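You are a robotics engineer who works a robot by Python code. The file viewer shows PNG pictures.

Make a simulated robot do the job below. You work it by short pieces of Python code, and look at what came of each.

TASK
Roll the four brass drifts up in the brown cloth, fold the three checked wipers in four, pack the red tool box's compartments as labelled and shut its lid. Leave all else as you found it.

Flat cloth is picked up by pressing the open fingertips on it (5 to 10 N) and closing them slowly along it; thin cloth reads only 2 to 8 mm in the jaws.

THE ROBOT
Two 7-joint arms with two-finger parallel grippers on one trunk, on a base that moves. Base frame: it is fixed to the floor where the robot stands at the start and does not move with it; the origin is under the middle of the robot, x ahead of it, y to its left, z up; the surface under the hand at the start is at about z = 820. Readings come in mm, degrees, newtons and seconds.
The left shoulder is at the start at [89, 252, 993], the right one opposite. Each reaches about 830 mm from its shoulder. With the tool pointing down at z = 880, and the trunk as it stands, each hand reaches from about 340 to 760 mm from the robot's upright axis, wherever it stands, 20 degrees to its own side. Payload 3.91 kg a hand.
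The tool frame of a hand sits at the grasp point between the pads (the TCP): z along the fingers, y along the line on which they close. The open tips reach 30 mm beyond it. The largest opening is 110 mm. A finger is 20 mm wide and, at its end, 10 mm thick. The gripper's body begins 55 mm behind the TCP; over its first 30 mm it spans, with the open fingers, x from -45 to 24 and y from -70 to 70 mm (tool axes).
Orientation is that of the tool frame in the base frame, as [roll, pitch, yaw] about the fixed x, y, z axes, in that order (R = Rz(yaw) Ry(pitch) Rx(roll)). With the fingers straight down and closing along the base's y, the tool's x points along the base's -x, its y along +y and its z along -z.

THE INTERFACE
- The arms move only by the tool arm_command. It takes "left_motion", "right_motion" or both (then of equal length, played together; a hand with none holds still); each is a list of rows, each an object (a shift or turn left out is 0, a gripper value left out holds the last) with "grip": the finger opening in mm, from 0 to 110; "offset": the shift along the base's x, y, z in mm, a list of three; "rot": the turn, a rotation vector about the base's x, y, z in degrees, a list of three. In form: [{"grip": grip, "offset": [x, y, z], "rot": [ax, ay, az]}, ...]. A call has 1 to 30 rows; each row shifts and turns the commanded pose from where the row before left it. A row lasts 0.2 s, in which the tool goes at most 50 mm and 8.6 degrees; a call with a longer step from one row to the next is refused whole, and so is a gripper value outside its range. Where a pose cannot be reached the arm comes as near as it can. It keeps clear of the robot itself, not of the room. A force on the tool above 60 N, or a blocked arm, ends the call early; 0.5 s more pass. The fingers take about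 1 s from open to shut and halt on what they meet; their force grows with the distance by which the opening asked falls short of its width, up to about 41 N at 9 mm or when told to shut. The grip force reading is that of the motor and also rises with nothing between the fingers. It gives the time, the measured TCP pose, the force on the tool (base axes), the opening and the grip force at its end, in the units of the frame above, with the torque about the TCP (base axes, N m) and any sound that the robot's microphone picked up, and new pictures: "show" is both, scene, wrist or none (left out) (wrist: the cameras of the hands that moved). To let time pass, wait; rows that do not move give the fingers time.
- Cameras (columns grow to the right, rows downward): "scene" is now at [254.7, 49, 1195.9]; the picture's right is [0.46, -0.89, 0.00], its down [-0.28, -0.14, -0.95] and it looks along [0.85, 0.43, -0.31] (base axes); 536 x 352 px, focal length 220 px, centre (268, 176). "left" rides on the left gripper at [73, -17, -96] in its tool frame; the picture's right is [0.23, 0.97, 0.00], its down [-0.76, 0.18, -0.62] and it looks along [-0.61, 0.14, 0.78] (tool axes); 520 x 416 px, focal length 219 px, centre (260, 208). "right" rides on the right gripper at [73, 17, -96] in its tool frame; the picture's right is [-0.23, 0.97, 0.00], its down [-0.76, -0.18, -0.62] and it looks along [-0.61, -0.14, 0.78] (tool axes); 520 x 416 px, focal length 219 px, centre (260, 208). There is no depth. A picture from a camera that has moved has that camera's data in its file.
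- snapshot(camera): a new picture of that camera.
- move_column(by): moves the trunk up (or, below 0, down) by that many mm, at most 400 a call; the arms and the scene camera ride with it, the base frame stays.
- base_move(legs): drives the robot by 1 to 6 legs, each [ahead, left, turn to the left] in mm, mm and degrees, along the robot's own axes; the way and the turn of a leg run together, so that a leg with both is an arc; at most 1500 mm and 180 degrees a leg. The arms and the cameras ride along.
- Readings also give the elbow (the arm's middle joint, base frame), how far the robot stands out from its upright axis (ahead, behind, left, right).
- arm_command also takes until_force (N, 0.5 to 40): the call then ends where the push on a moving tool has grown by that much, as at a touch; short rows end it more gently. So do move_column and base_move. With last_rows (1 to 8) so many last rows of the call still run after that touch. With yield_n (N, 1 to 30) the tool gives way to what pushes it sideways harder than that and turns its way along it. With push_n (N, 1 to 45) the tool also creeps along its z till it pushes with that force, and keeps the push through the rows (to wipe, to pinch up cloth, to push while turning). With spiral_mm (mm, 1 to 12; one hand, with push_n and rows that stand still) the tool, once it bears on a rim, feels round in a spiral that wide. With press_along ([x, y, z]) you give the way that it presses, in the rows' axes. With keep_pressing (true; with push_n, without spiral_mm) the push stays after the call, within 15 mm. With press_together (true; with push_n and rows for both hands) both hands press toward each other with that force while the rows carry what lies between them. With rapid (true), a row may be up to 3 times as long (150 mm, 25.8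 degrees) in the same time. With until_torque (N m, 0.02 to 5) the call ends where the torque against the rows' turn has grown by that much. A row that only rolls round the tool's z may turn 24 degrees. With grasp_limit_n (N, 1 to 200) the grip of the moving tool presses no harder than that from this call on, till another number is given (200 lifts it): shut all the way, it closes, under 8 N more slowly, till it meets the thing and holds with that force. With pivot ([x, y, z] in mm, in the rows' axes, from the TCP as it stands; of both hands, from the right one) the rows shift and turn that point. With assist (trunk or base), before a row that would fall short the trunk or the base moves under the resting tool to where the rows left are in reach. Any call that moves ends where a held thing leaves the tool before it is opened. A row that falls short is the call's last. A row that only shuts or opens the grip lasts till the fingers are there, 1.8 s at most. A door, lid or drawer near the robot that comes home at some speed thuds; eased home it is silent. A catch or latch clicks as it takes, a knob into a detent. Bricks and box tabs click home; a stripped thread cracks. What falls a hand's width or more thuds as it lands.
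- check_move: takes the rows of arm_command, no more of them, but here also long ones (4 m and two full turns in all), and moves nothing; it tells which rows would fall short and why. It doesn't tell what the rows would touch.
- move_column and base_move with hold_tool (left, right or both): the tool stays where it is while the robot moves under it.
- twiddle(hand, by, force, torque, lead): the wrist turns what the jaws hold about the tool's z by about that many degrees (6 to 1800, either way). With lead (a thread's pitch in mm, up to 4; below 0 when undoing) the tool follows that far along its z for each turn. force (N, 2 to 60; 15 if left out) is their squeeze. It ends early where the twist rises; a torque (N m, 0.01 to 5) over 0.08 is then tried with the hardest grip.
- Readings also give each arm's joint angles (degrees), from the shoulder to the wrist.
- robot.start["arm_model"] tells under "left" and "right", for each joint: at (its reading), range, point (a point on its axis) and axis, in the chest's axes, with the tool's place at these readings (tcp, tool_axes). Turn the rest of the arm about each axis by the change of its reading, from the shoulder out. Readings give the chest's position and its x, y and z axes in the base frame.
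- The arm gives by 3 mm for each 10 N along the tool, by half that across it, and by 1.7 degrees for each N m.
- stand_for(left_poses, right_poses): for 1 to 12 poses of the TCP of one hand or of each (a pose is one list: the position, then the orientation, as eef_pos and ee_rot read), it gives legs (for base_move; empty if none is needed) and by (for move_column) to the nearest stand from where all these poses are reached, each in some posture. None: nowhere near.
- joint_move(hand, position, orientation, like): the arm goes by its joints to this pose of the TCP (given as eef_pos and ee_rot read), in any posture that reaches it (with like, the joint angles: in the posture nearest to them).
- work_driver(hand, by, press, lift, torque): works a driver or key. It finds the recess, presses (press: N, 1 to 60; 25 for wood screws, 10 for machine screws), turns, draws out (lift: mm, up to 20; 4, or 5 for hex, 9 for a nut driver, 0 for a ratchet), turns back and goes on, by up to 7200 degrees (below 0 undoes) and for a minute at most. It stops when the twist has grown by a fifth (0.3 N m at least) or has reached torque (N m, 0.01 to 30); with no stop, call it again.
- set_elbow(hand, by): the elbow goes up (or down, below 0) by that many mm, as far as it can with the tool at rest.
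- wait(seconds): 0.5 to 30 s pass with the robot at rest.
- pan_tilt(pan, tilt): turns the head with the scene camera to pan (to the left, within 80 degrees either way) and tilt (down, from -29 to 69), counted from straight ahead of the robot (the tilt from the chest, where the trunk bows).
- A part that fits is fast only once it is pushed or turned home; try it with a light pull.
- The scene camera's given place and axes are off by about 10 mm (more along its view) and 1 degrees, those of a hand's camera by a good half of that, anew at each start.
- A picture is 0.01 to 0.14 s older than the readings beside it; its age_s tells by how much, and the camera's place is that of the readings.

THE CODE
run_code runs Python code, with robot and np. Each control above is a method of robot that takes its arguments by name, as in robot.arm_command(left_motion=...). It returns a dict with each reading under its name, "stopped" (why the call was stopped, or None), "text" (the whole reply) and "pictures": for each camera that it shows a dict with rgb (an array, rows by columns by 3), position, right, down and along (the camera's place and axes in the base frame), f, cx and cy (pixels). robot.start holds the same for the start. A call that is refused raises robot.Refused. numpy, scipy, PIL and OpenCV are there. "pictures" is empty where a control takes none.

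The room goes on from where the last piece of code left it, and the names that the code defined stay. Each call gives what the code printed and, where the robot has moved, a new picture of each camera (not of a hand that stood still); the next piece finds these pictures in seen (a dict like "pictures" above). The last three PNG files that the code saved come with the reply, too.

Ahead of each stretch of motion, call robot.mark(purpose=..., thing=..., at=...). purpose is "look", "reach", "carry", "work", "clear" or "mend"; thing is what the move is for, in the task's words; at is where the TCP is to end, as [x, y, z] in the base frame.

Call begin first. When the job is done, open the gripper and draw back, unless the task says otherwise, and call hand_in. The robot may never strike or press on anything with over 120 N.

Request:
begin()

```text
The code runs in /workdir/runs/start0.
time_s: 0.0
left_eef_pos: [346.5, 351.9, 1141.3]
left_ee_rot: [179.8, 0.4, 180.0]
left_force: [0.0, 0.0, 0.0]
left_moment: [0.0, 0.0, 0.0]
left_grip_width: 109.9
left_grip_force: 0.0
left_joint angles: [44.8, 135.1, 24.6, 105.4, 143.7, -102.7, 28.9]
left_elbow: [80.2, 477.9, 1238.0]
right_eef_pos: [432.5, -11.1, 1138.0]
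right_ee_rot: [179.9, -0.2, 179.9]
right_force: [0.0, 0.0, 0.0]
right_moment: [0.0, 0.0, 0.0]
right_grip_width: 109.9
right_grip_force: 0.0
right_joint angles: [164.1, 9.9, -80.5, 77.4, 125.6, -111.1, 77.8]
right_elbow: [349.0, -280.0, 1201.0]
trunk travel left (down, up): [-251.0, 263.0]
robot x, y, heading: [0.3, -3.1, 0.0]
stands out: [480.0, 320.0, 560.0, 350.0]
chest position: [73.3, -0.0, 1004.2]
chest axes: [[0.8076, 0.0, -0.5898], [0.0, 1.0, 0.0], [0.5898, 0.0, 0.8076]]
head pan, tilt: [27.1, 18.1]
at 0 s; pictures: scene, right, left
```

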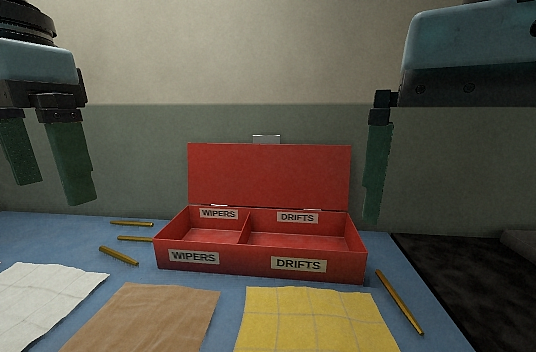

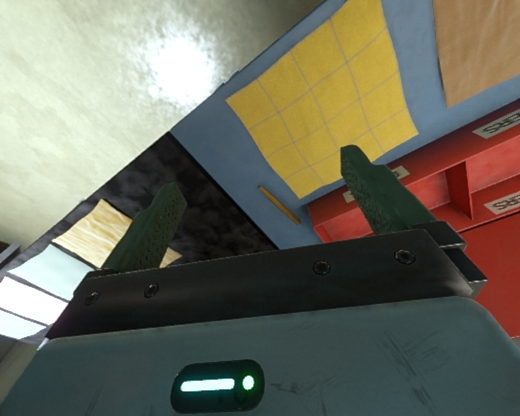

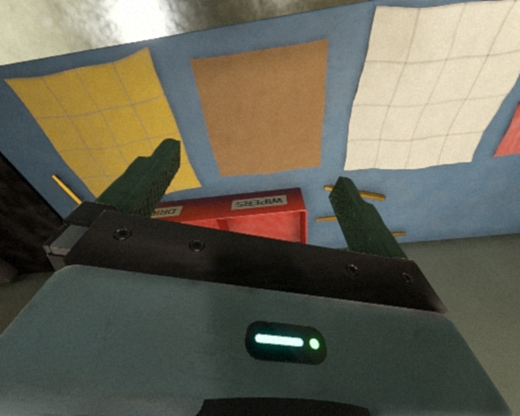

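```python
import numpy as np, json
from PIL import Image
s=robot.start
for k,v in s.items():
    if k!='pictures': print(k, ':', v if k!='text' else '')
for c,p in s['pictures'].items():
    print(c,{k:(v if k!='rgb' else v.shape) for k,v in p.items()})
def save(p,name,k=2):
    im=Image.fromarray(p['rgb']); im=im.resize((im.width*k,im.height*k),Image.LANCZOS); im.save(name)
for c in ['scene','left','right']:
    save(s['pictures'][c],c+'0.png',2)
print([m for m in dir(robot) if not m.startswith('_')])
```

```text
stopped : None
text : 
time_s : 0.0
left_eef_pos : [346.5, 351.9, 1141.3]
left_ee_rot : [179.8, 0.4, 180.0]
left_force : [0.0, 0.0, 0.0]
left_moment : [0.0, 0.0, 0.0]
left_grip_width : 109.9
left_grip_force : 0.0
left_joint angles : [44.8, 135.1, 24.6, 105.4, 143.7, -102.7, 28.9]
left_elbow : [80.2, 477.9, 1238.0]
right_eef_pos : [432.5, -11.1, 1138.0]
right_ee_rot : [179.9, -0.2, 179.9]
right_force : [0.0, 0.0, 0.0]
right_moment : [0.0, 0.0, 0.0]
right_grip_width : 109.9
right_grip_force : 0.0
right_joint angles : [164.1, 9.9, -80.5, 77.4, 125.6, -111.1, 77.8]
right_elbow : [349.0, -280.0, 1201.0]
trunk travel left (down, up) : [-251.0, 263.0]
robot x, y, heading : [0.3, -3.1, 0.0]
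stands out : [480.0, 320.0, 560.0, 350.0]
chest position : [73.3, -0.0, 1004.2]
chest axes : [[0.8076, 0.0, -0.5898], [0.0, 1.0, 0.0], [0.5898, 0.0, 0.8076]]
head pan, tilt : [27.1, 18.1]
arm_model : {'left': {'at': [44.75, 135.12, 24.62, 105.44, 143.66, -102.74, 28.88], 'range': [[-66.0, 170.0], [-23.0, 147.0], [-147.0, 147.0], [2.0, 144.0], [-164.0, 164.0], [-115.0, 115.0], [-172.0, 172.0]], 'point': [[20.0, 182.0, 0.0], [20.0, 252.0, 0.0], [-29.8, 322.5, 50.2], [-132.9, 478.0, 192.9], [-89.2, 449.6, 281.5], [26.9, 350.9, 424.5], [59.6, 351.1, 380.3]], 'axis': [[0.0, -1.0, 0.0], [0.7102, 0.0, 0.704], [0.4988, -0.7057, -0.5032], [0.7475, 0.6441, -0.1622], [-0.5555, 0.4724, -0.6843], [-0.3864, -0.8754, -0.2906], [-0.5957, -0.0037, 0.8032]], 'slides': [False, False, False, False, False, False, False], 'tcp': [140.1, 351.6, 271.8], 'tool_axes': [[-0.8032, 0.0005, -0.5957], [-0.0018, 1.0, 0.0033], [0.5957, 0.0037, -0.8032]]}, 'right': {'at': [164.09, 9.88, -80.5, 77.44, 125.6, -111.11, 77.75], 'range': [[-66.0, 170.0], [-23.0, 147.0], [-147.0, 147.0], [2.0, 144.0], [-164.0, 164.0], [-115.0, 115.0], [-172.0, 172.0]], 'point': [[20.0, -182.0, 0.0], [20.0, -252.0, 0.0], [47.0, -269.1, 94.6], [106.5, -280.0, 321.5], [110.1, -201.8, 388.1], [99.5, -11.4, 473.6], [131.8, -11.4, 429.1]], 'axis': [[0.0, -1.0, 0.0], [0.9617, 0.0, -0.2741], [0.27, -0.1716, 0.9474], [-0.9563, -0.1626, 0.2431], [-0.0509, 0.9111, 0.4091], [0.7908, -0.2134, 0.5737], [0.5874, 0.001, -0.8093]], 'slides': [False, False, False, False, False, False, False], 'tcp': [211.1, -11.3, 319.8], 'tool_axes': [[-0.8093, 0.0013, -0.5874], [0.0005, 1.0, 0.0016], [0.5874, 0.001, -0.8093]]}}
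scene {'position': array([ 254.7,   49. , 1195.9]), 'right': array([ 0.455 , -0.8905,  0.    ]), 'down': array([-0.2764, -0.1412, -0.9506]), 'along': array([ 0.8465,  0.4325, -0.3103]), 'f': 219.9, 'cx': 268.0, 'cy': 176.0, 'age_s': 0.046, 'rgb': (352, 536, 3)}
right {'position': array([ 359.2,    6.3, 1233.4]), 'right': array([ 2.291e-01,  9.734e-01, -8.000e-04]), 'down': array([ 0.7637, -0.1792,  0.6202]), 'along': array([ 0.6035, -0.1427, -0.7845]), 'f': 219.2, 'cx': 260.0, 'cy': 208.0, 'age_s': 0.038, 'rgb': (416, 520, 3)}
left {'position': array([ 272.6,  333.6, 1236.7]), 'right': array([-0.2262,  0.9741,  0.0014]), 'down': array([0.7579, 0.1751, 0.6284]), 'along': array([ 0.6119,  0.1433, -0.7778]), 'f': 219.2, 'cx': 260.0, 'cy': 208.0, 'age_s': 0.026, 'rgb': (416, 520, 3)}
['Refused', 'start']
at 0 s; pictures: scene0.png, left0.png, right0.png
```

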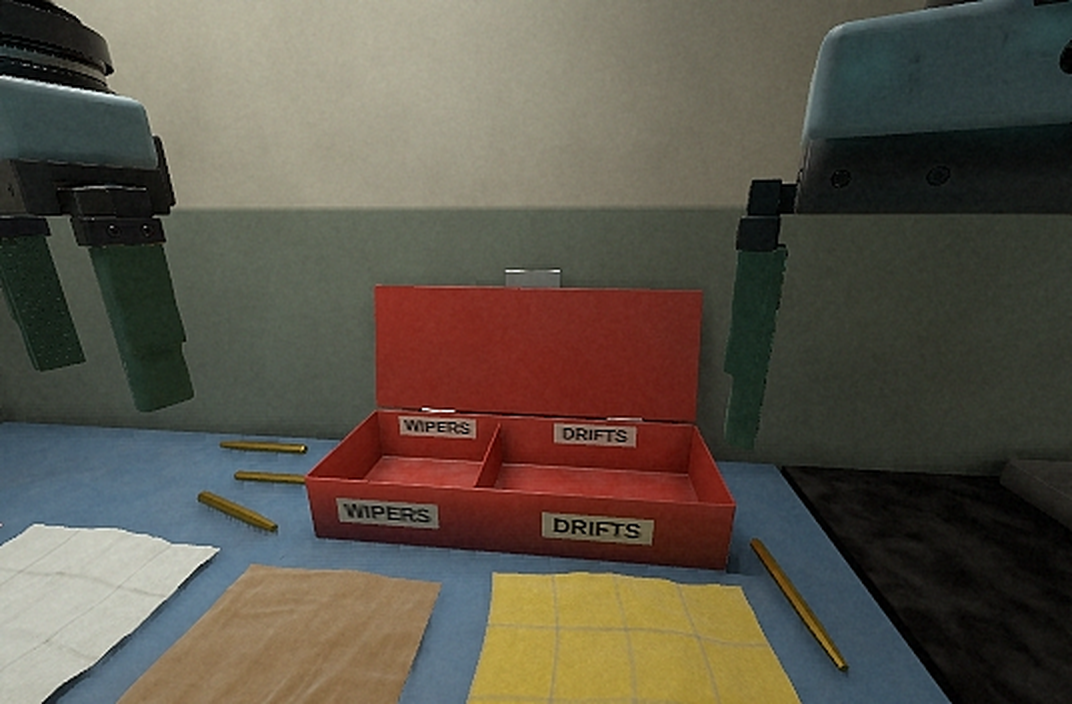

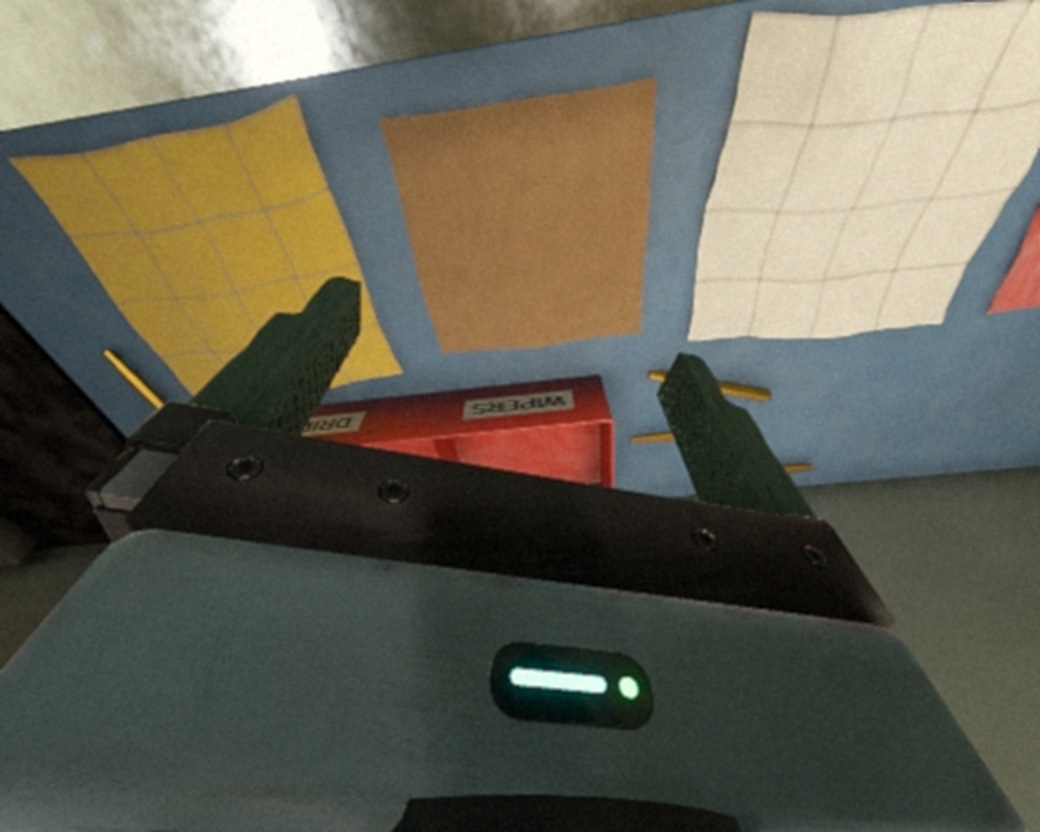

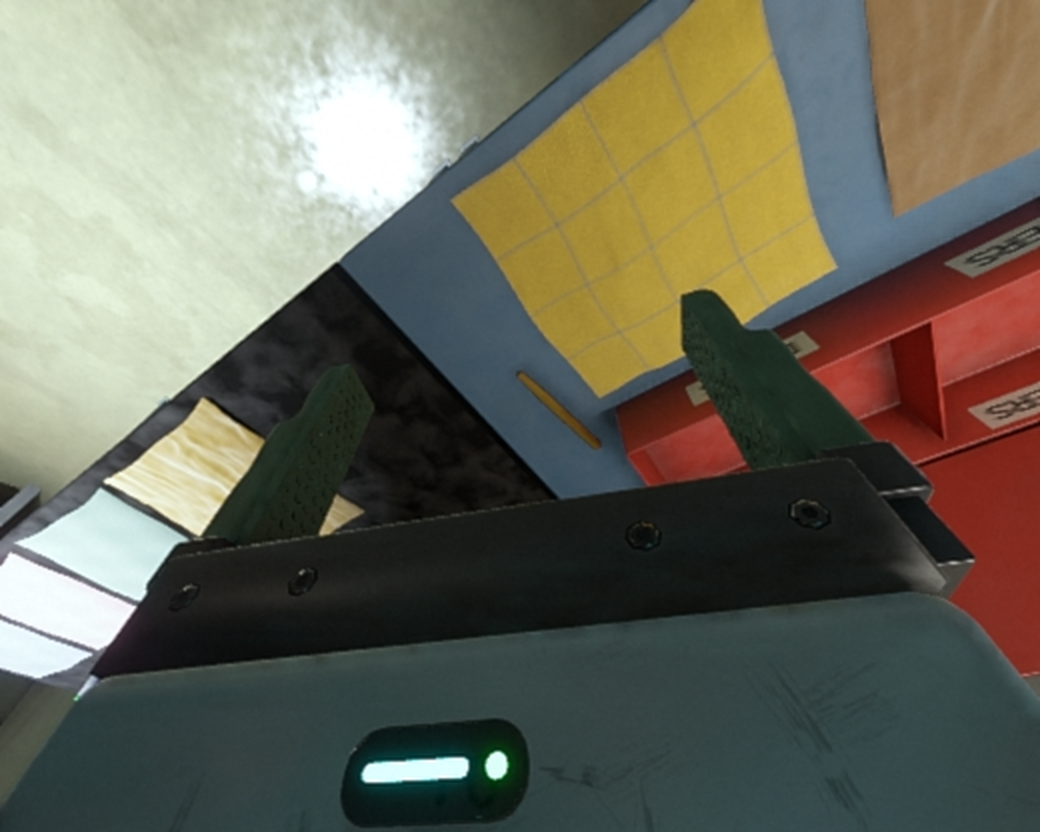

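```python
pics={}
pics['s0']=s['pictures']['scene'];pics['l0']=s['pictures']['left'];pics['r0']=s['pictures']['right']
robot.mark(purpose="look", thing="bench with wipers, brown cloth and drifts", at=[346.5,351.9,1141.3])
r=robot.pan_tilt(pan=45,tilt=42)
print(r['text'])
pics['s1']=r['pictures']['scene']; save(pics['s1'],'s1.png',2)
```

```text
time_s: 1.2
left_eef_pos: [346.5, 351.9, 1141.3]
left_ee_rot: [179.8, 0.4, 180.0]
left_force: [0.1, 0.1, 0.0]
left_moment: [-0.01, 0.02, 0.0]
left_grip_width: 109.9
left_grip_force: 0.1
left_joint angles: [44.8, 135.1, 24.6, 105.4, 143.7, -102.7, 28.9]
left_elbow: [80.2, 477.9, 1238.0]
right_eef_pos: [432.5, -11.1, 1138.0]
right_ee_rot: [179.9, -0.2, 179.9]
right_force: [-0.1, 0.1, -0.1]
right_moment: [-0.01, 0.0, 0.0]
right_grip_width: 109.9
right_grip_force: 0.2
right_joint angles: [164.1, 9.9, -80.5, 77.4, 125.6, -111.1, 77.8]
right_elbow: [349.0, -280.0, 1201.0]
trunk travel left (down, up): [-251.0, 263.0]
robot x, y, heading: [0.3, -3.2, 0.0]
stands out: [480.0, 320.0, 560.0, 350.0]
chest position: [73.3, -0.0, 1004.2]
chest axes: [[0.8076, 0.0, -0.5898], [0.0, 1.0, 0.0], [0.5898, 0.0, 0.8076]]
head pan, tilt: [37.2, 31.7]
cut short: leg 1
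at 1 s; pictures: scene, s1.png
```

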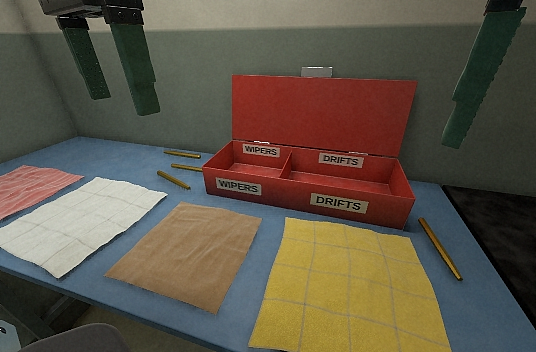

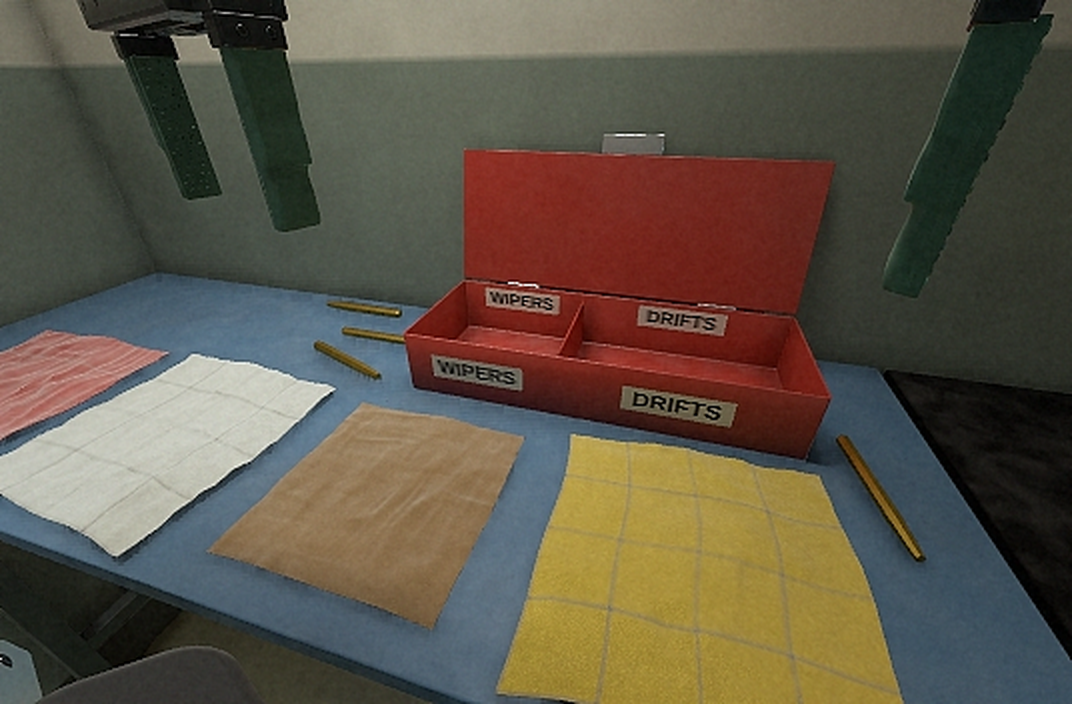

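```python
import cv2
def ray(p,u,v):
    d=np.array(p['along'])+np.array(p['right'])*(u-p['cx'])/p['f']+np.array(p['down'])*(v-p['cy'])/p['f']
    return d/np.linalg.norm(d)
def hit(p,u,v,z=820):
    d=ray(p,u,v); o=np.array(p['position']); return o+d*(z-o[2])/d[2]
def proj(p,P):
    P=np.asarray(P,float)-np.array(p['position'])
    w=P@np.array(p['along'])
    return np.stack([p['cx']+p['f']*(P@np.array(p['right']))/w, p['cy']+p['f']*(P@np.array(p['down']))/w],-1), w
def tri(obs):
    A=np.zeros((3,3));b=np.zeros(3)
    for p,u,v in obs:
        d=ray(p,u,v);M=np.eye(3)-np.outer(d,d);A+=M;b+=M@np.array(p['position'])
    X=np.linalg.solve(A,b)
    return X,[np.round(proj(p,X)[0]-[u,v],1) for p,u,v in obs]
def top(p,xr,yr,z=820,res=1.0,name=None,grid=100):
    # up = +x, left = +y
    xs=np.arange(xr[1],xr[0],-res);ys=np.arange(yr[1],yr[0],-res)
    X,Y=np.meshgrid(xs,ys,indexing='ij')
    uv,w=proj(p,np.stack([X,Y,np.full_like(X,z)],-1))
    uv[w<=0]=-10
    im=cv2.remap(p['rgb'],(uv[...,0]-0.5).astype(np.float32),(uv[...,1]-0.5).astype(np.float32),cv2.INTER_CUBIC)
    im=np.ascontiguousarray(im)
    if grid:
        ov=im.copy()
        for x in range(int(np.ceil(xr[0]/grid)*grid),int(xr[1]),grid):
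            r_=int(round((xr[1]-x)/res));cv2.line(ov,(0,r_),(im.shape[1],r_),(0,255,255),1);cv2.putText(im,str(x),(2,r_-2),0,0.4,(0,255,255),1);cv2.putText(ov,str(x),(2,r_-2),0,0.4,(0,255,255),1)
        for y in range(int(np.ceil(yr[0]/grid)*grid),int(yr[1]),grid):
            c_=int(round((yr[1]-y)/res));cv2.line(ov,(c_,0),(c_,im.shape[0]),(0,255,255),1);cv2.putText(im,str(y),(c_+2,12),0,0.4,(0,255,255),1);cv2.putText(ov,str(y),(c_+2,12),0,0.4,(0,255,255),1)
        im=cv2.addWeighted(im,0.7,ov,0.3,0)
    if name: Image.fromarray(im).save(name)
    return im
top(pics['s1'],(0,1100),(-300,1200),res=1.25,name='t1.png')
top(pics['l0'],(0,1100),(-300,1200),res=1.25,name='t2.png')
top(pics['r0'],(0,1100),(-1000,500),res=1.25,name='t3.png')
print({k:v for k,v in pics['s1'].items() if k!='rgb'})
```

```text
{'position': array([ 240.5,   62.1, 1170.7]), 'right': array([ 0.6051, -0.7961,  0.    ]), 'down': array([-0.4187, -0.3182, -0.8506]), 'along': array([ 0.6772,  0.5147, -0.5259]), 'f': 219.9, 'cx': 268.0, 'cy': 176.0, 'age_s': 0.041}
at 1 s; pictures: t1.png, t2.png, t3.png
```

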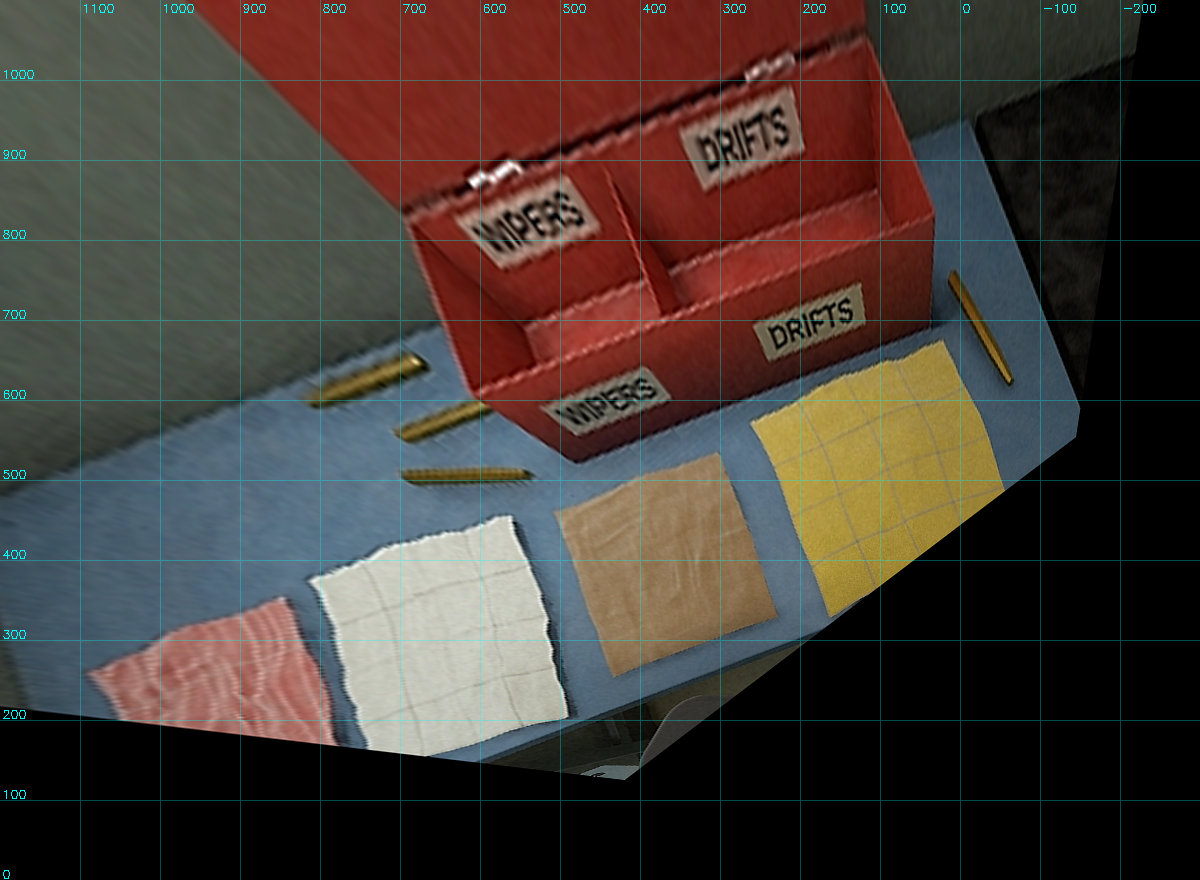

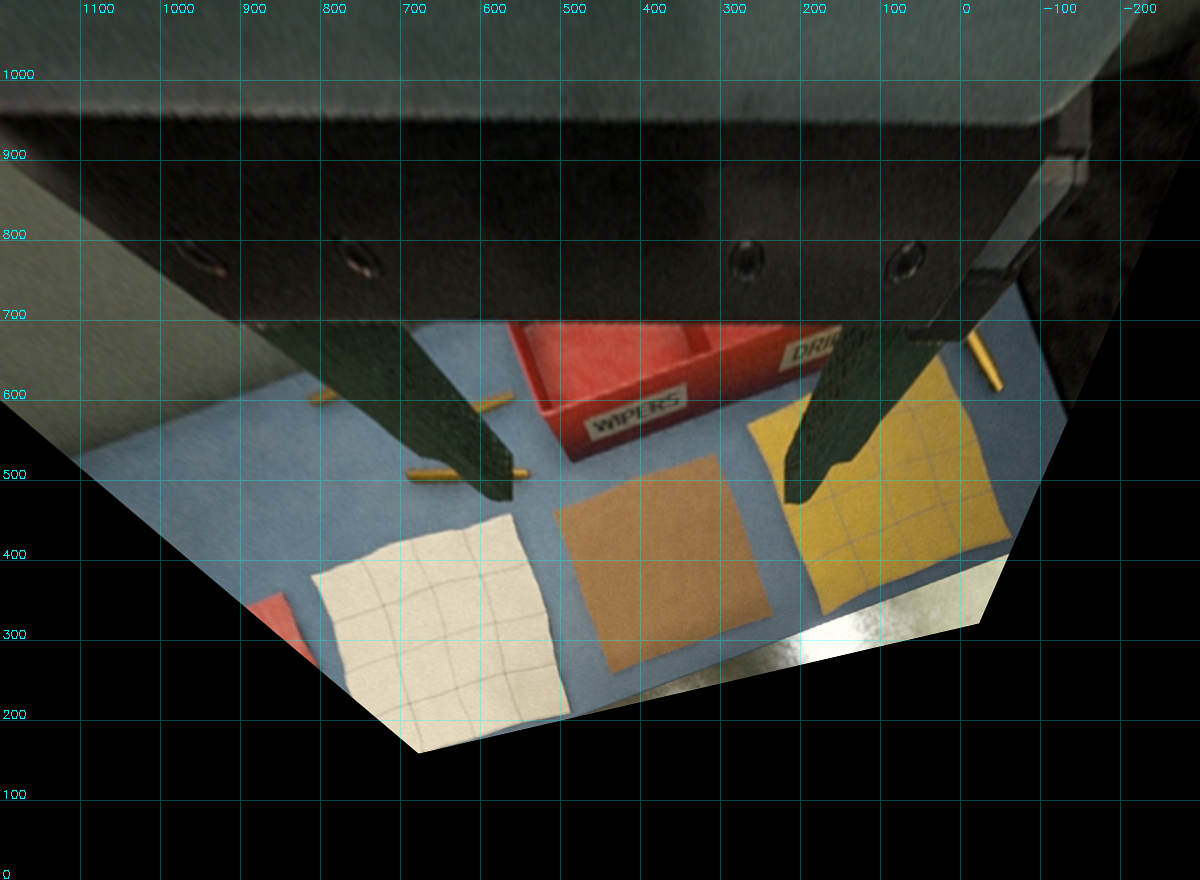

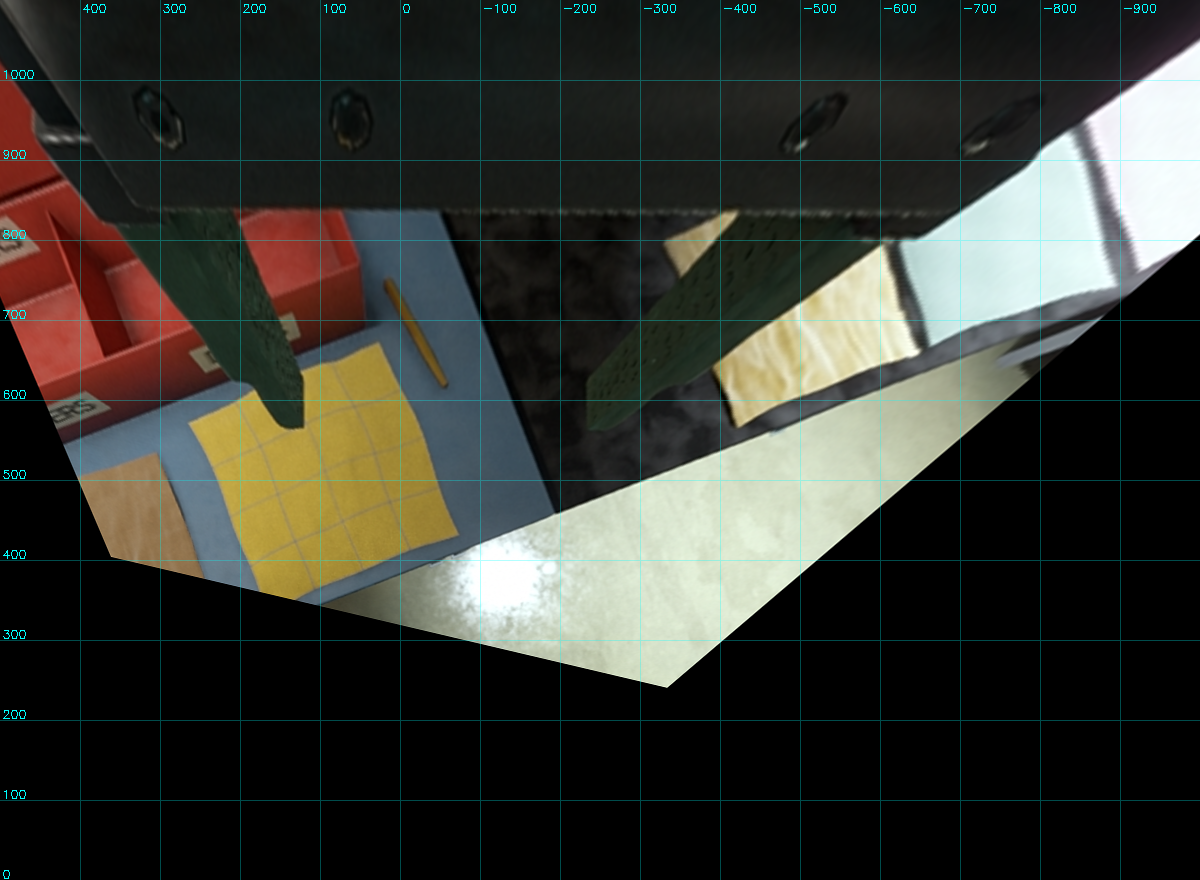

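```python
robot.mark(purpose="look", thing="checked wipers", at=[346.5,351.9,1141.3])
r=robot.pan_tilt(pan=72,tilt=25)
print(r['text'][-300:])
pics['s2']=r['pictures']['scene']; save(pics['s2'],'s2.png',2)
```

```text
t_elbow: [349.0, -280.0, 1201.0]
trunk travel left (down, up): [-251.0, 263.0]
robot x, y, heading: [0.3, -3.2, 0.0]
stands out: [480.0, 320.0, 560.0, 350.0]
chest position: [73.3, -0.0, 1004.2]
chest axes: [[0.8076, 0.0, -0.5898], [0.0, 1.0, 0.0], [0.5898, 0.0, 0.8076]]
head pan, tilt: [72.0, 25.0]
at 4 s; pictures: scene, s2.png
```

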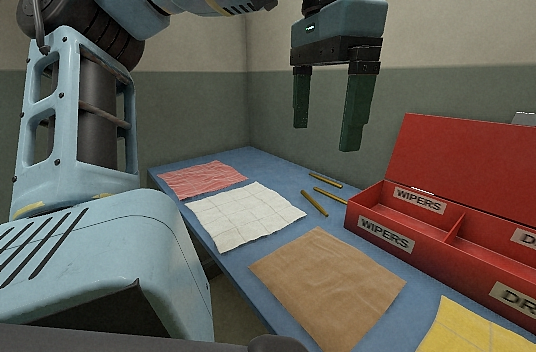

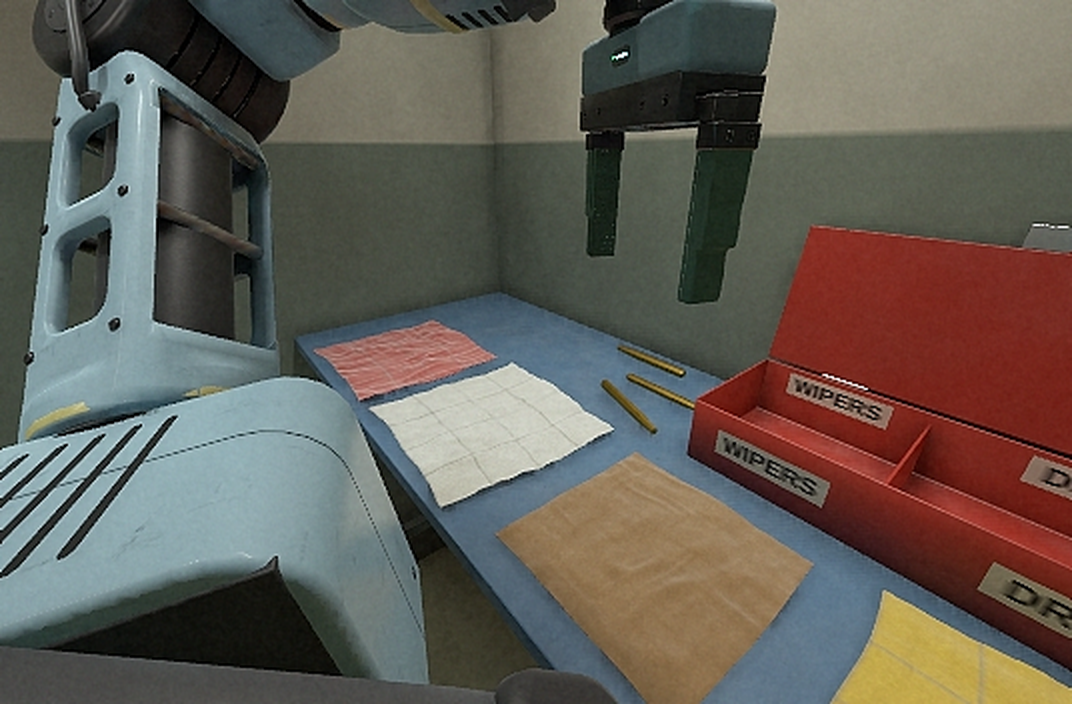

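```python
def crop(p,box,name,k=6):
    im=Image.fromarray(p['rgb']).crop(box); im.resize((im.width*k,im.height*k),Image.BICUBIC).save(name)
crop(pics['s2'],(140,140,320,260),'c.png',6)
r=robot.pan_tilt(pan=-40,tilt=25)
print(r['text'][-100:])
pics['s3']=r['pictures']['scene']; save(pics['s3'],'s3.png',2)
```

```text
axes: [[0.8076, 0.0, -0.5898], [0.0, 1.0, 0.0], [0.5898, 0.0, 0.8076]]
head pan, tilt: [-40.0, 25.0]
at 7 s; pictures: scene, c.png, s3.png
```

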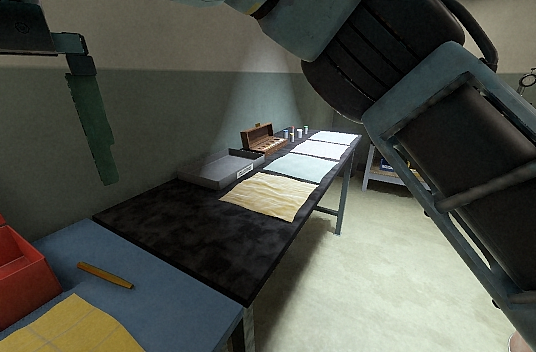

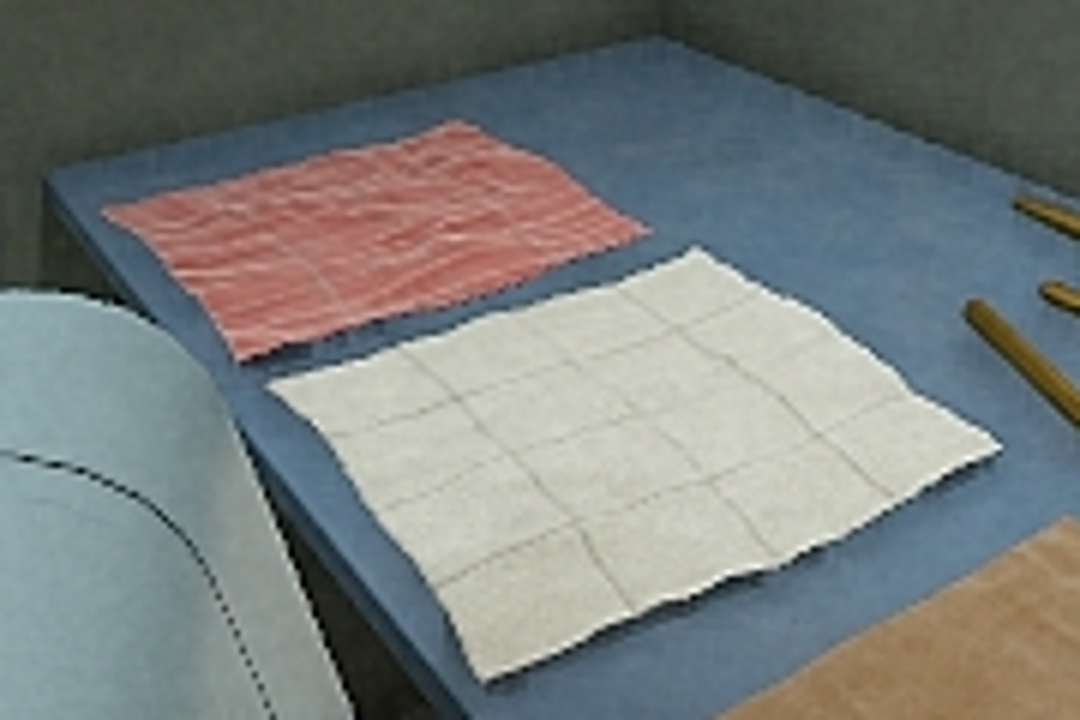

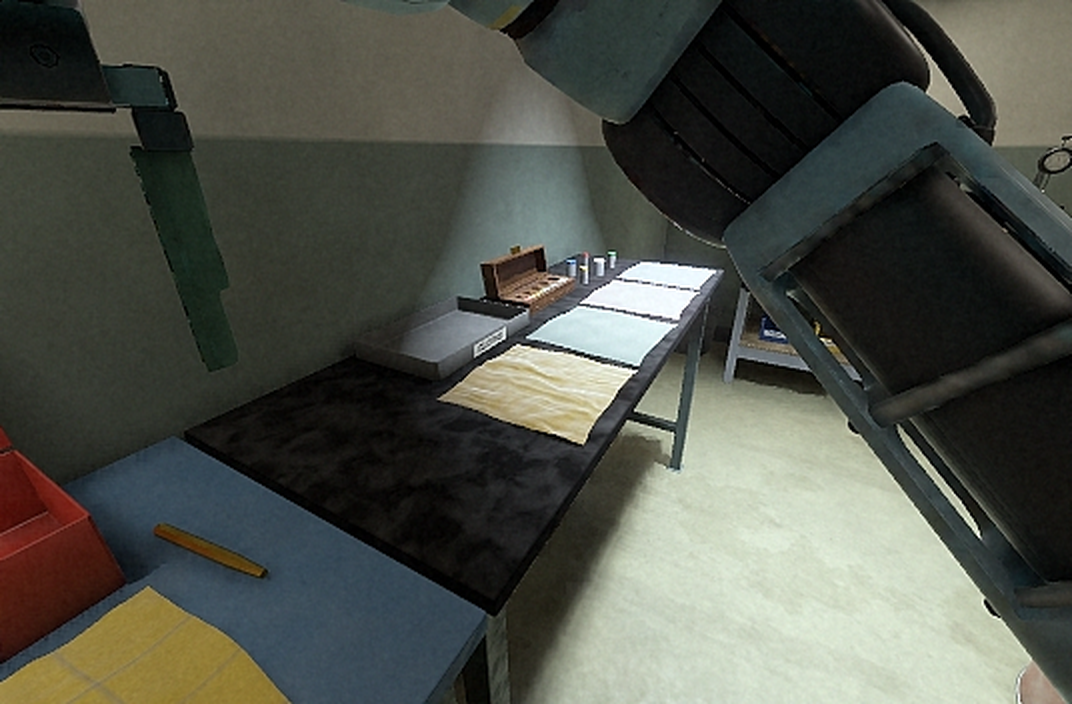

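```python
TH=np.radians(20.5)
Rt=np.array([[np.cos(TH),-np.sin(TH),0],[np.sin(TH),np.cos(TH),0],[0,0,1]])
def T2B(P): return np.asarray(P,float)@Rt.T
def B2T(P): return np.asarray(P,float)@Rt
np.set_printoptions(precision=1,suppress=True,linewidth=160)
def topT(p,ar,br,z=820,res=1.0,name=None,grid=50,lab=True):
    xs=np.arange(ar[1],ar[0],-res);ys=np.arange(br[1],br[0],-res)
    X,Y=np.meshgrid(xs,ys,indexing='ij')
    uv,w=proj(p,T2B(np.stack([X,Y,np.full_like(X,z)],-1)))
    uv[w<=0]=-10
    im=cv2.remap(p['rgb'],(uv[...,0]-0.5).astype(np.float32),(uv[...,1]-0.5).astype(np.float32),cv2.INTER_CUBIC)
    im=np.ascontiguousarray(im)
    if grid:
        ov=im.copy()
        for x in range(int(np.ceil(ar[0]/grid)*grid),int(ar[1]),grid):
            r_=int(round((ar[1]-x)/res));cv2.line(ov,(0,r_),(im.shape[1],r_),(0,255,255),1)
            for q in (im,ov): cv2.putText(q,str(x),(2,r_-2),0,0.4,(0,255,255),1)
        for y in range(int(np.ceil(br[0]/grid)*grid),int(br[1]),grid):
            c_=int(round((br[1]-y)/res));cv2.line(ov,(c_,0),(c_,im.shape[0]),(0,255,255),1)
            for q in (im,ov): cv2.putText(q,str(y),(c_+2,12),0,0.4,(0,255,255),1)
        im=cv2.addWeighted(im,0.75,ov,0.25,0)
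    if name: Image.fromarray(im).save(name)
    return im
P=pics
def t2(obs):
    X,e=tri([(P[k],u/2,v/2) for k,u,v in obs]); return B2T(X),e
print('rim FL',t2([('s0',306,479),('s1',405,335),('s2',693,402),('l0',613,420)]))
print('bot FL',t2([('s0',316,537),('s1',414,388),('s2',688,455),('l0',599,375)]))
print('rim FR',t2([('s0',736,503),('s1',830,398),('r0',628,453),('s3',90,517)]))
print('bot FR',t2([('s0',727,568),('s1',809,459),('r0',614,409),('s3',127,582)]))
print('div front',t2([('s0',475,487),('s1',559,354),('s2',889,484),('l0',432,440),('r0',931,323)]))
print('div back',t2([('s0',501,423),('s1',584,302),('s2',930,426),('r0',944,438)]))
print('rim BL',t2([('s0',376,411),('s1',464,281),('s2',768,360)]))
print('rim BR',t2([('s0',696,425),('s1',796,317),('s3',14,450)]))
print('lid TL',t2([('s0',375,285),('s1',464,149),('s2',813,226)]))
for k,u,v in [('l0',0,130),('l0',700,5),('r0',340,262),('r0',650,0),('s3',487,612)]:
    print('edge',B2T(hit(P[k],u/2,v/2)))
for k,u,v in [('s0',0,421),('s0',330,438),('s0',778,463),('s1',158,272),('s2',498,292),('s2',295,337),('l0',1040,465),('l0',820,484),('s3',175,437)]:
    print('back edge',k,B2T(hit(P[k],u/2,v/2)))
a=topT(P['s1'],(330,930),(-380,1050),res=1.0)
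b=topT(P['l0'],(330,930),(-380,1050),res=1.0)
Image.fromarray(np.vstack([a,b])).save('t1.png')
```

```text
rim FL (array([664.5, 274.4, 894.4]), [array([0. , 0.3]), array([-0.4,  0.3]), array([ 0.5, -0.4]), array([0. , 0.3])])
bot FL (array([660.8, 270.5, 816.3]), [array([0.8, 0. ]), array([ 0.2, -0.2]), array([-1.1, -0.4]), array([-0.3,  0. ])])
rim FR (array([ 651.7, -200.6,  910.1]), [array([-0.5,  1.1]), array([ 0.2, -0. ]), array([-1. ,  0.8]), array([-1.9,  0. ])])
bot FR (array([ 650.8, -202.5,  832.3]), [array([-0.1, -0.3]), array([-1.2, -0.8]), array([-1.3, -0.5]), array([ 0. , -0.3])])
div front (array([677.3,  77. , 890.7]), [array([-0.5,  0.3]), array([-0.9,  1.5]), array([-3.3,  0.5]), array([-2.5,  2.9]), array([0.1, 1.4])])
div back (array([821.5,  74.1, 898.2]), [array([-0.4,  0.4]), array([ 0. , -0.1]), array([ 0.4, -0.2]), array([-0.2,  0.2])])
rim BL (array([812. , 257.3, 912.9]), [array([-0. ,  0.1]), array([ 0.1, -0.3]), array([-0.1,  0.2])])
rim BR (array([ 826.5, -201.1,  910.8]), [array([-0. , -0.3]), array([0. , 0.3]), array([-0.1,  0. ])])
lid TL (array([ 862.7,  263. , 1089.6]), [array([-0.3,  0.2]), array([ 0.4, -0.4]), array([-0.2,  0.2])])
edge [ 360.6 -199.9  820. ]
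edge [357.9 345.8 820. ]
edge [ 362.6 -340.   820. ]
edge [357.  -25.2 820. ]
edge [ 360.4 -343.8  820. ]
back edge s0 [ 874.8 1031.7  820. ]
back edge s0 [884.9 386.3 820. ]
back edge s0 [ 890.7 -348.6  820. ]
back edge s1 [ 869.3 1009.   820. ]
back edge s2 [ 863.2 1010.   820. ]
back edge s2 [ 349.4 1012.5  820. ]
back edge l0 [881.5 857.4 820. ]
back edge l0 [882.1 574.5 820. ]
back edge s3 [ 882.5 -338.6  820. ]
at 7 s; pictures: t1.png
```

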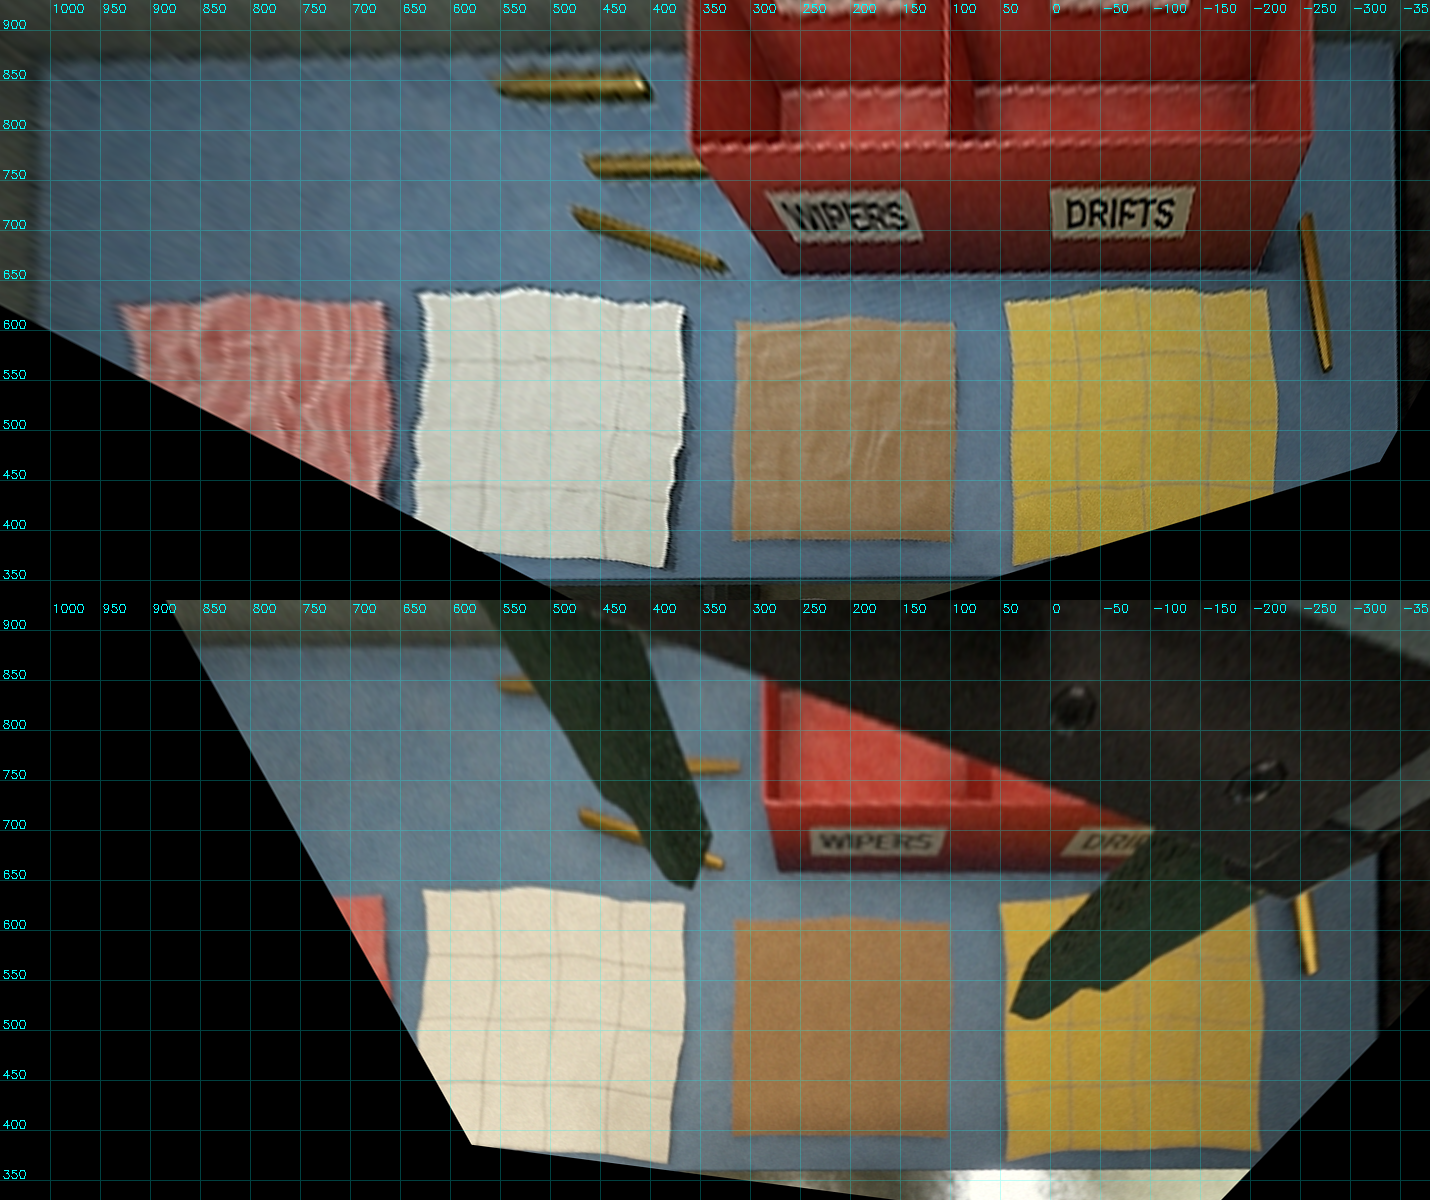

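```python
from scipy.spatial.transform import Rotation as Rot, Slerp
from scipy.optimize import least_squares
AM=s['arm_model']
def fk_chest(h,q):
    m=AM[h]; R=np.eye(3); t=np.zeros(3); pts=[]
    for i in range(7):
        p=np.array(m['point'][i]); ax=np.array(m['axis'][i]); ax=ax/np.linalg.norm(ax)
        pts.append(R@p+t)
        Ri=Rot.from_rotvec(ax*np.radians(q[i]-m['at'][i])).as_matrix()
        t=R@(p-Ri@p)+t; R=R@Ri
    return R@np.array(m['tcp'])+t, R@np.array(m['tool_axes']).T, np.array(pts)
def fk(h,q,st):
    C=np.array(st['chest axes']).T; c=np.array(st['chest position'])
    p,R,pts=fk_chest(h,q); return C@p+c, C@R, pts@C.T+c
st=r
for h in ['left','right']:
    p,R,pts=fk(h,st[h+'_joint angles'],st); print(p,Rot.from_matrix(R).as_euler('xyz',degrees=True)); print(pts)
def Rtool(yaw,tilt=0,tdir=0):
    """tool down; yaw = table-frame direction of tool x (deg); tilt: fingers lean toward table direction tdir"""
    x=np.array([np.cos(np.radians(yaw)),np.sin(np.radians(yaw)),0]);z=np.array([0,0,-1.]);R=np.stack([x,np.cross(z,x),z],1)
    d=np.array([np.cos(np.radians(tdir)),np.sin(np.radians(tdir)),0])
    return Rot.from_rotvec(np.cross(z,d)*np.radians(tilt)).as_matrix()@R
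def pose6(pT,RT): return [float(v) for v in T2B(pT)]+[float(v) for v in Rot.from_matrix(Rt@RT).as_euler('xyz',degrees=True)]
L=[pose6([683,396,850],Rtool(70)),pose6([757,389,850],Rtool(90)),pose6([835,474,850],Rtool(90,20,0)),pose6([500,208,850],Rtool(90)),pose6([410,280,850],Rtool(90))]
Rr=[pose6([630,-260,850],Rtool(186)),pose6([500,208,850],Rtool(-90)),pose6([410,136,850],Rtool(-90))]
o=robot.stand_for(left_poses=L,right_poses=Rr); print(o)
o=robot.stand_for(left_poses=L); print(o)
o=robot.stand_for(right_poses=Rr); print(o)
```

```text
[ 346.8  351.6 1141.4] [ 179.9    0.5 -180. ]
[[  89.5  182.   992.4]
 [  89.5  252.   992.4]
 [  78.8  322.5 1062.3]
 [  79.5  478.1 1238.3]
 [ 167.1  449.8 1284.2]
 [ 345.2  351.2 1331.4]
 [ 345.6  351.3 1276.5]]
[ 432.6  -11.4 1138.2] [179.9  -0.2 179.8]
[[  89.5 -182.   992.4]
 [  89.5 -252.   992.4]
 [ 167.  -269.1 1052.9]
 [ 348.9 -280.1 1201.1]
 [ 391.1 -202.  1252.8]
 [ 433.2  -11.7 1328.2]
 [ 433.   -11.6 1273.2]]
{'stopped': None, 'text': 'legs: [[150.0, 300.0, 0.0], [0.0, 0.0, 15.0]]\nby: 200.0', 'legs': [[150.0, 300.0, 0.0], [0.0, 0.0, 15.0]], 'by': 200.0, 'pictures': {}}
{'stopped': None, 'text': 'legs: [[0.0, 300.0, 0.0]]\nby: 100.0', 'legs': [[0.0, 300.0, 0.0]], 'by': 100.0, 'pictures': {}}
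{'stopped': None, 'text': 'legs: [[75.0, 150.0, 0.0], [0.0, 0.0, 15.0]]\nby: 0.0', 'legs': [[75.0, 150.0, 0.0], [0.0, 0.0, 15.0]], 'by': 0.0, 'pictures': {}}
at 7 s; pictures: scene
```

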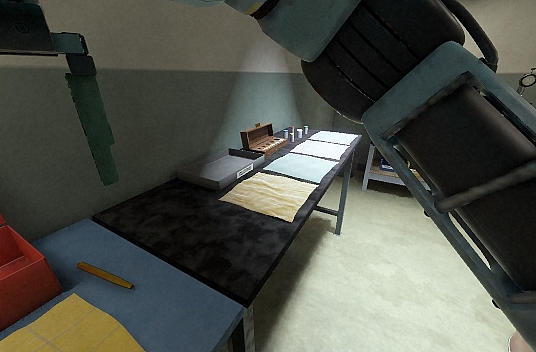

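```python
def Rof(st,h): return Rot.from_euler('xyz',st[h+'_ee_rot'],degrees=True).as_matrix()
def base_of(st):
    x,y,hd=st['robot x, y, heading']; return np.array([x,y,0.]),Rot.from_euler('z',hd,degrees=True).as_matrix()
def chk(h,poses,baseT=None,st_=None):
    """poses: list of (pT,RT) in table frame; baseT=(a,b,heading rel. table) emulated"""
    st_=st_ or st
    o,Rb=base_of(st_)
    p=np.array(st_[h+'_eef_pos']);R=Rof(st_,h);rows=[]
    for pT,RT in poses:
        if baseT is None: P_=T2B(pT);R_=Rt@RT
        else:
            Rz=Rot.from_euler('z',baseT[2],degrees=True).as_matrix()
            P_=o+Rb@Rz.T@(np.array(pT,float)-[baseT[0],baseT[1],0]);R_=Rb@Rz.T@RT
        rows.append({'offset':[float(v) for v in P_-p],'rot':[float(v) for v in Rot.from_matrix(R_@R.T).as_rotvec(degrees=True)]});p=P_;R=R_
    return robot.check_move(**{h+'_motion':rows})
for ba in [(60,208,0),(100,208,0),(100,260,0)]:
    print(ba)
    print(chk('left',[([683,396,850],Rtool(70)),([757,389,850],Rtool(90)),([835,474,850],Rtool(90,20,0)),([500,208,850],Rtool(90)),([410,280,850],Rtool(90))],ba)['text'])
    print(chk('right',[([630,-260,850],Rtool(186)),([500,208,850],Rtool(-90)),([410,136,850],Rtool(-90))],ba)['text'])
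```

```text
(60, 208, 0)
left hand would fall short: row 1, 2, 3, 4, 5 (row 1: joint 2 at its end (1 is at the shoulder); short by 31.0 mm and 8.0 degrees; another posture of the arm reaches the last pose; with assist the robot looks for a place from which the rows are in reach)
every row is in reach
(100, 208, 0)
left hand would fall short: row 2, 3, 4, 5 (row 2: joint 2 at its end (1 is at the shoulder); short by 65.0 mm and 17.0 degrees; another posture of the arm reaches the last pose; with assist the robot looks for a place from which the rows are in reach)
every row is in reach
(100, 260, 0)
left hand would fall short: row 1, 2, 3, 4, 5 (row 1: joint 2 at its end (1 is at the shoulder); short by 49.0 mm and 12.0 degrees; another posture of the arm reaches the last pose; with assist the robot looks for a place from which the rows are in reach)
every row is in reach
at 7 s; pictures: scene
```

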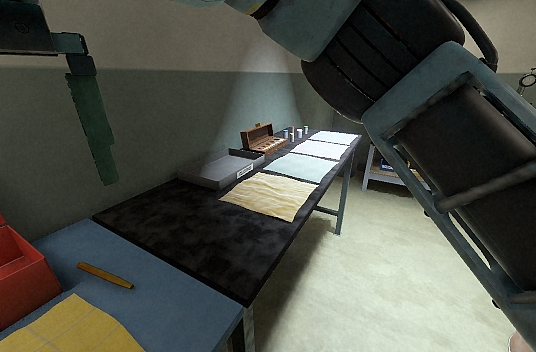

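```python
robot.mark(purpose="reach", thing="brass drifts", at=[float(v) for v in T2B([683,396,1270])])
st=robot.move_column(by=130)
print(st['text'])
```

```text
time_s: 9.3
left_eef_pos: [347.0, 351.6, 1270.6]
left_ee_rot: [179.9, 0.4, 179.9]
left_force: [0.5, -0.1, 0.2]
left_moment: [0.02, 0.08, 0.0]
left_grip_width: 109.9
left_grip_force: 0.1
left_joint angles: [30.8, 134.1, 30.0, 101.5, 141.3, -104.1, 29.8]
left_elbow: [84.0, 481.2, 1360.7]
right_eef_pos: [433.2, -11.1, 1267.4]
right_ee_rot: [179.9, -0.3, 179.9]
right_force: [0.0, -0.5, -0.1]
right_moment: [0.08, 0.0, 0.02]
right_grip_width: 109.9
right_grip_force: 0.1
right_joint angles: [153.1, 7.7, -76.9, 71.7, 120.4, -115.1, 75.2]
right_elbow: [337.9, -267.1, 1313.1]
trunk travel left (down, up): [-381.0, 133.0]
robot x, y, heading: [0.3, -3.1, 0.0]
stands out: [480.0, 300.0, 560.0, 340.0]
chest position: [50.5, -0.0, 1126.9]
chest axes: [[0.8794, 0.0, -0.4761], [0.0, 1.0, 0.0], [0.4761, 0.0, 0.8794]]
head pan, tilt: [-40.0, 25.0]
at 9 s; pictures: scene, right, left
```

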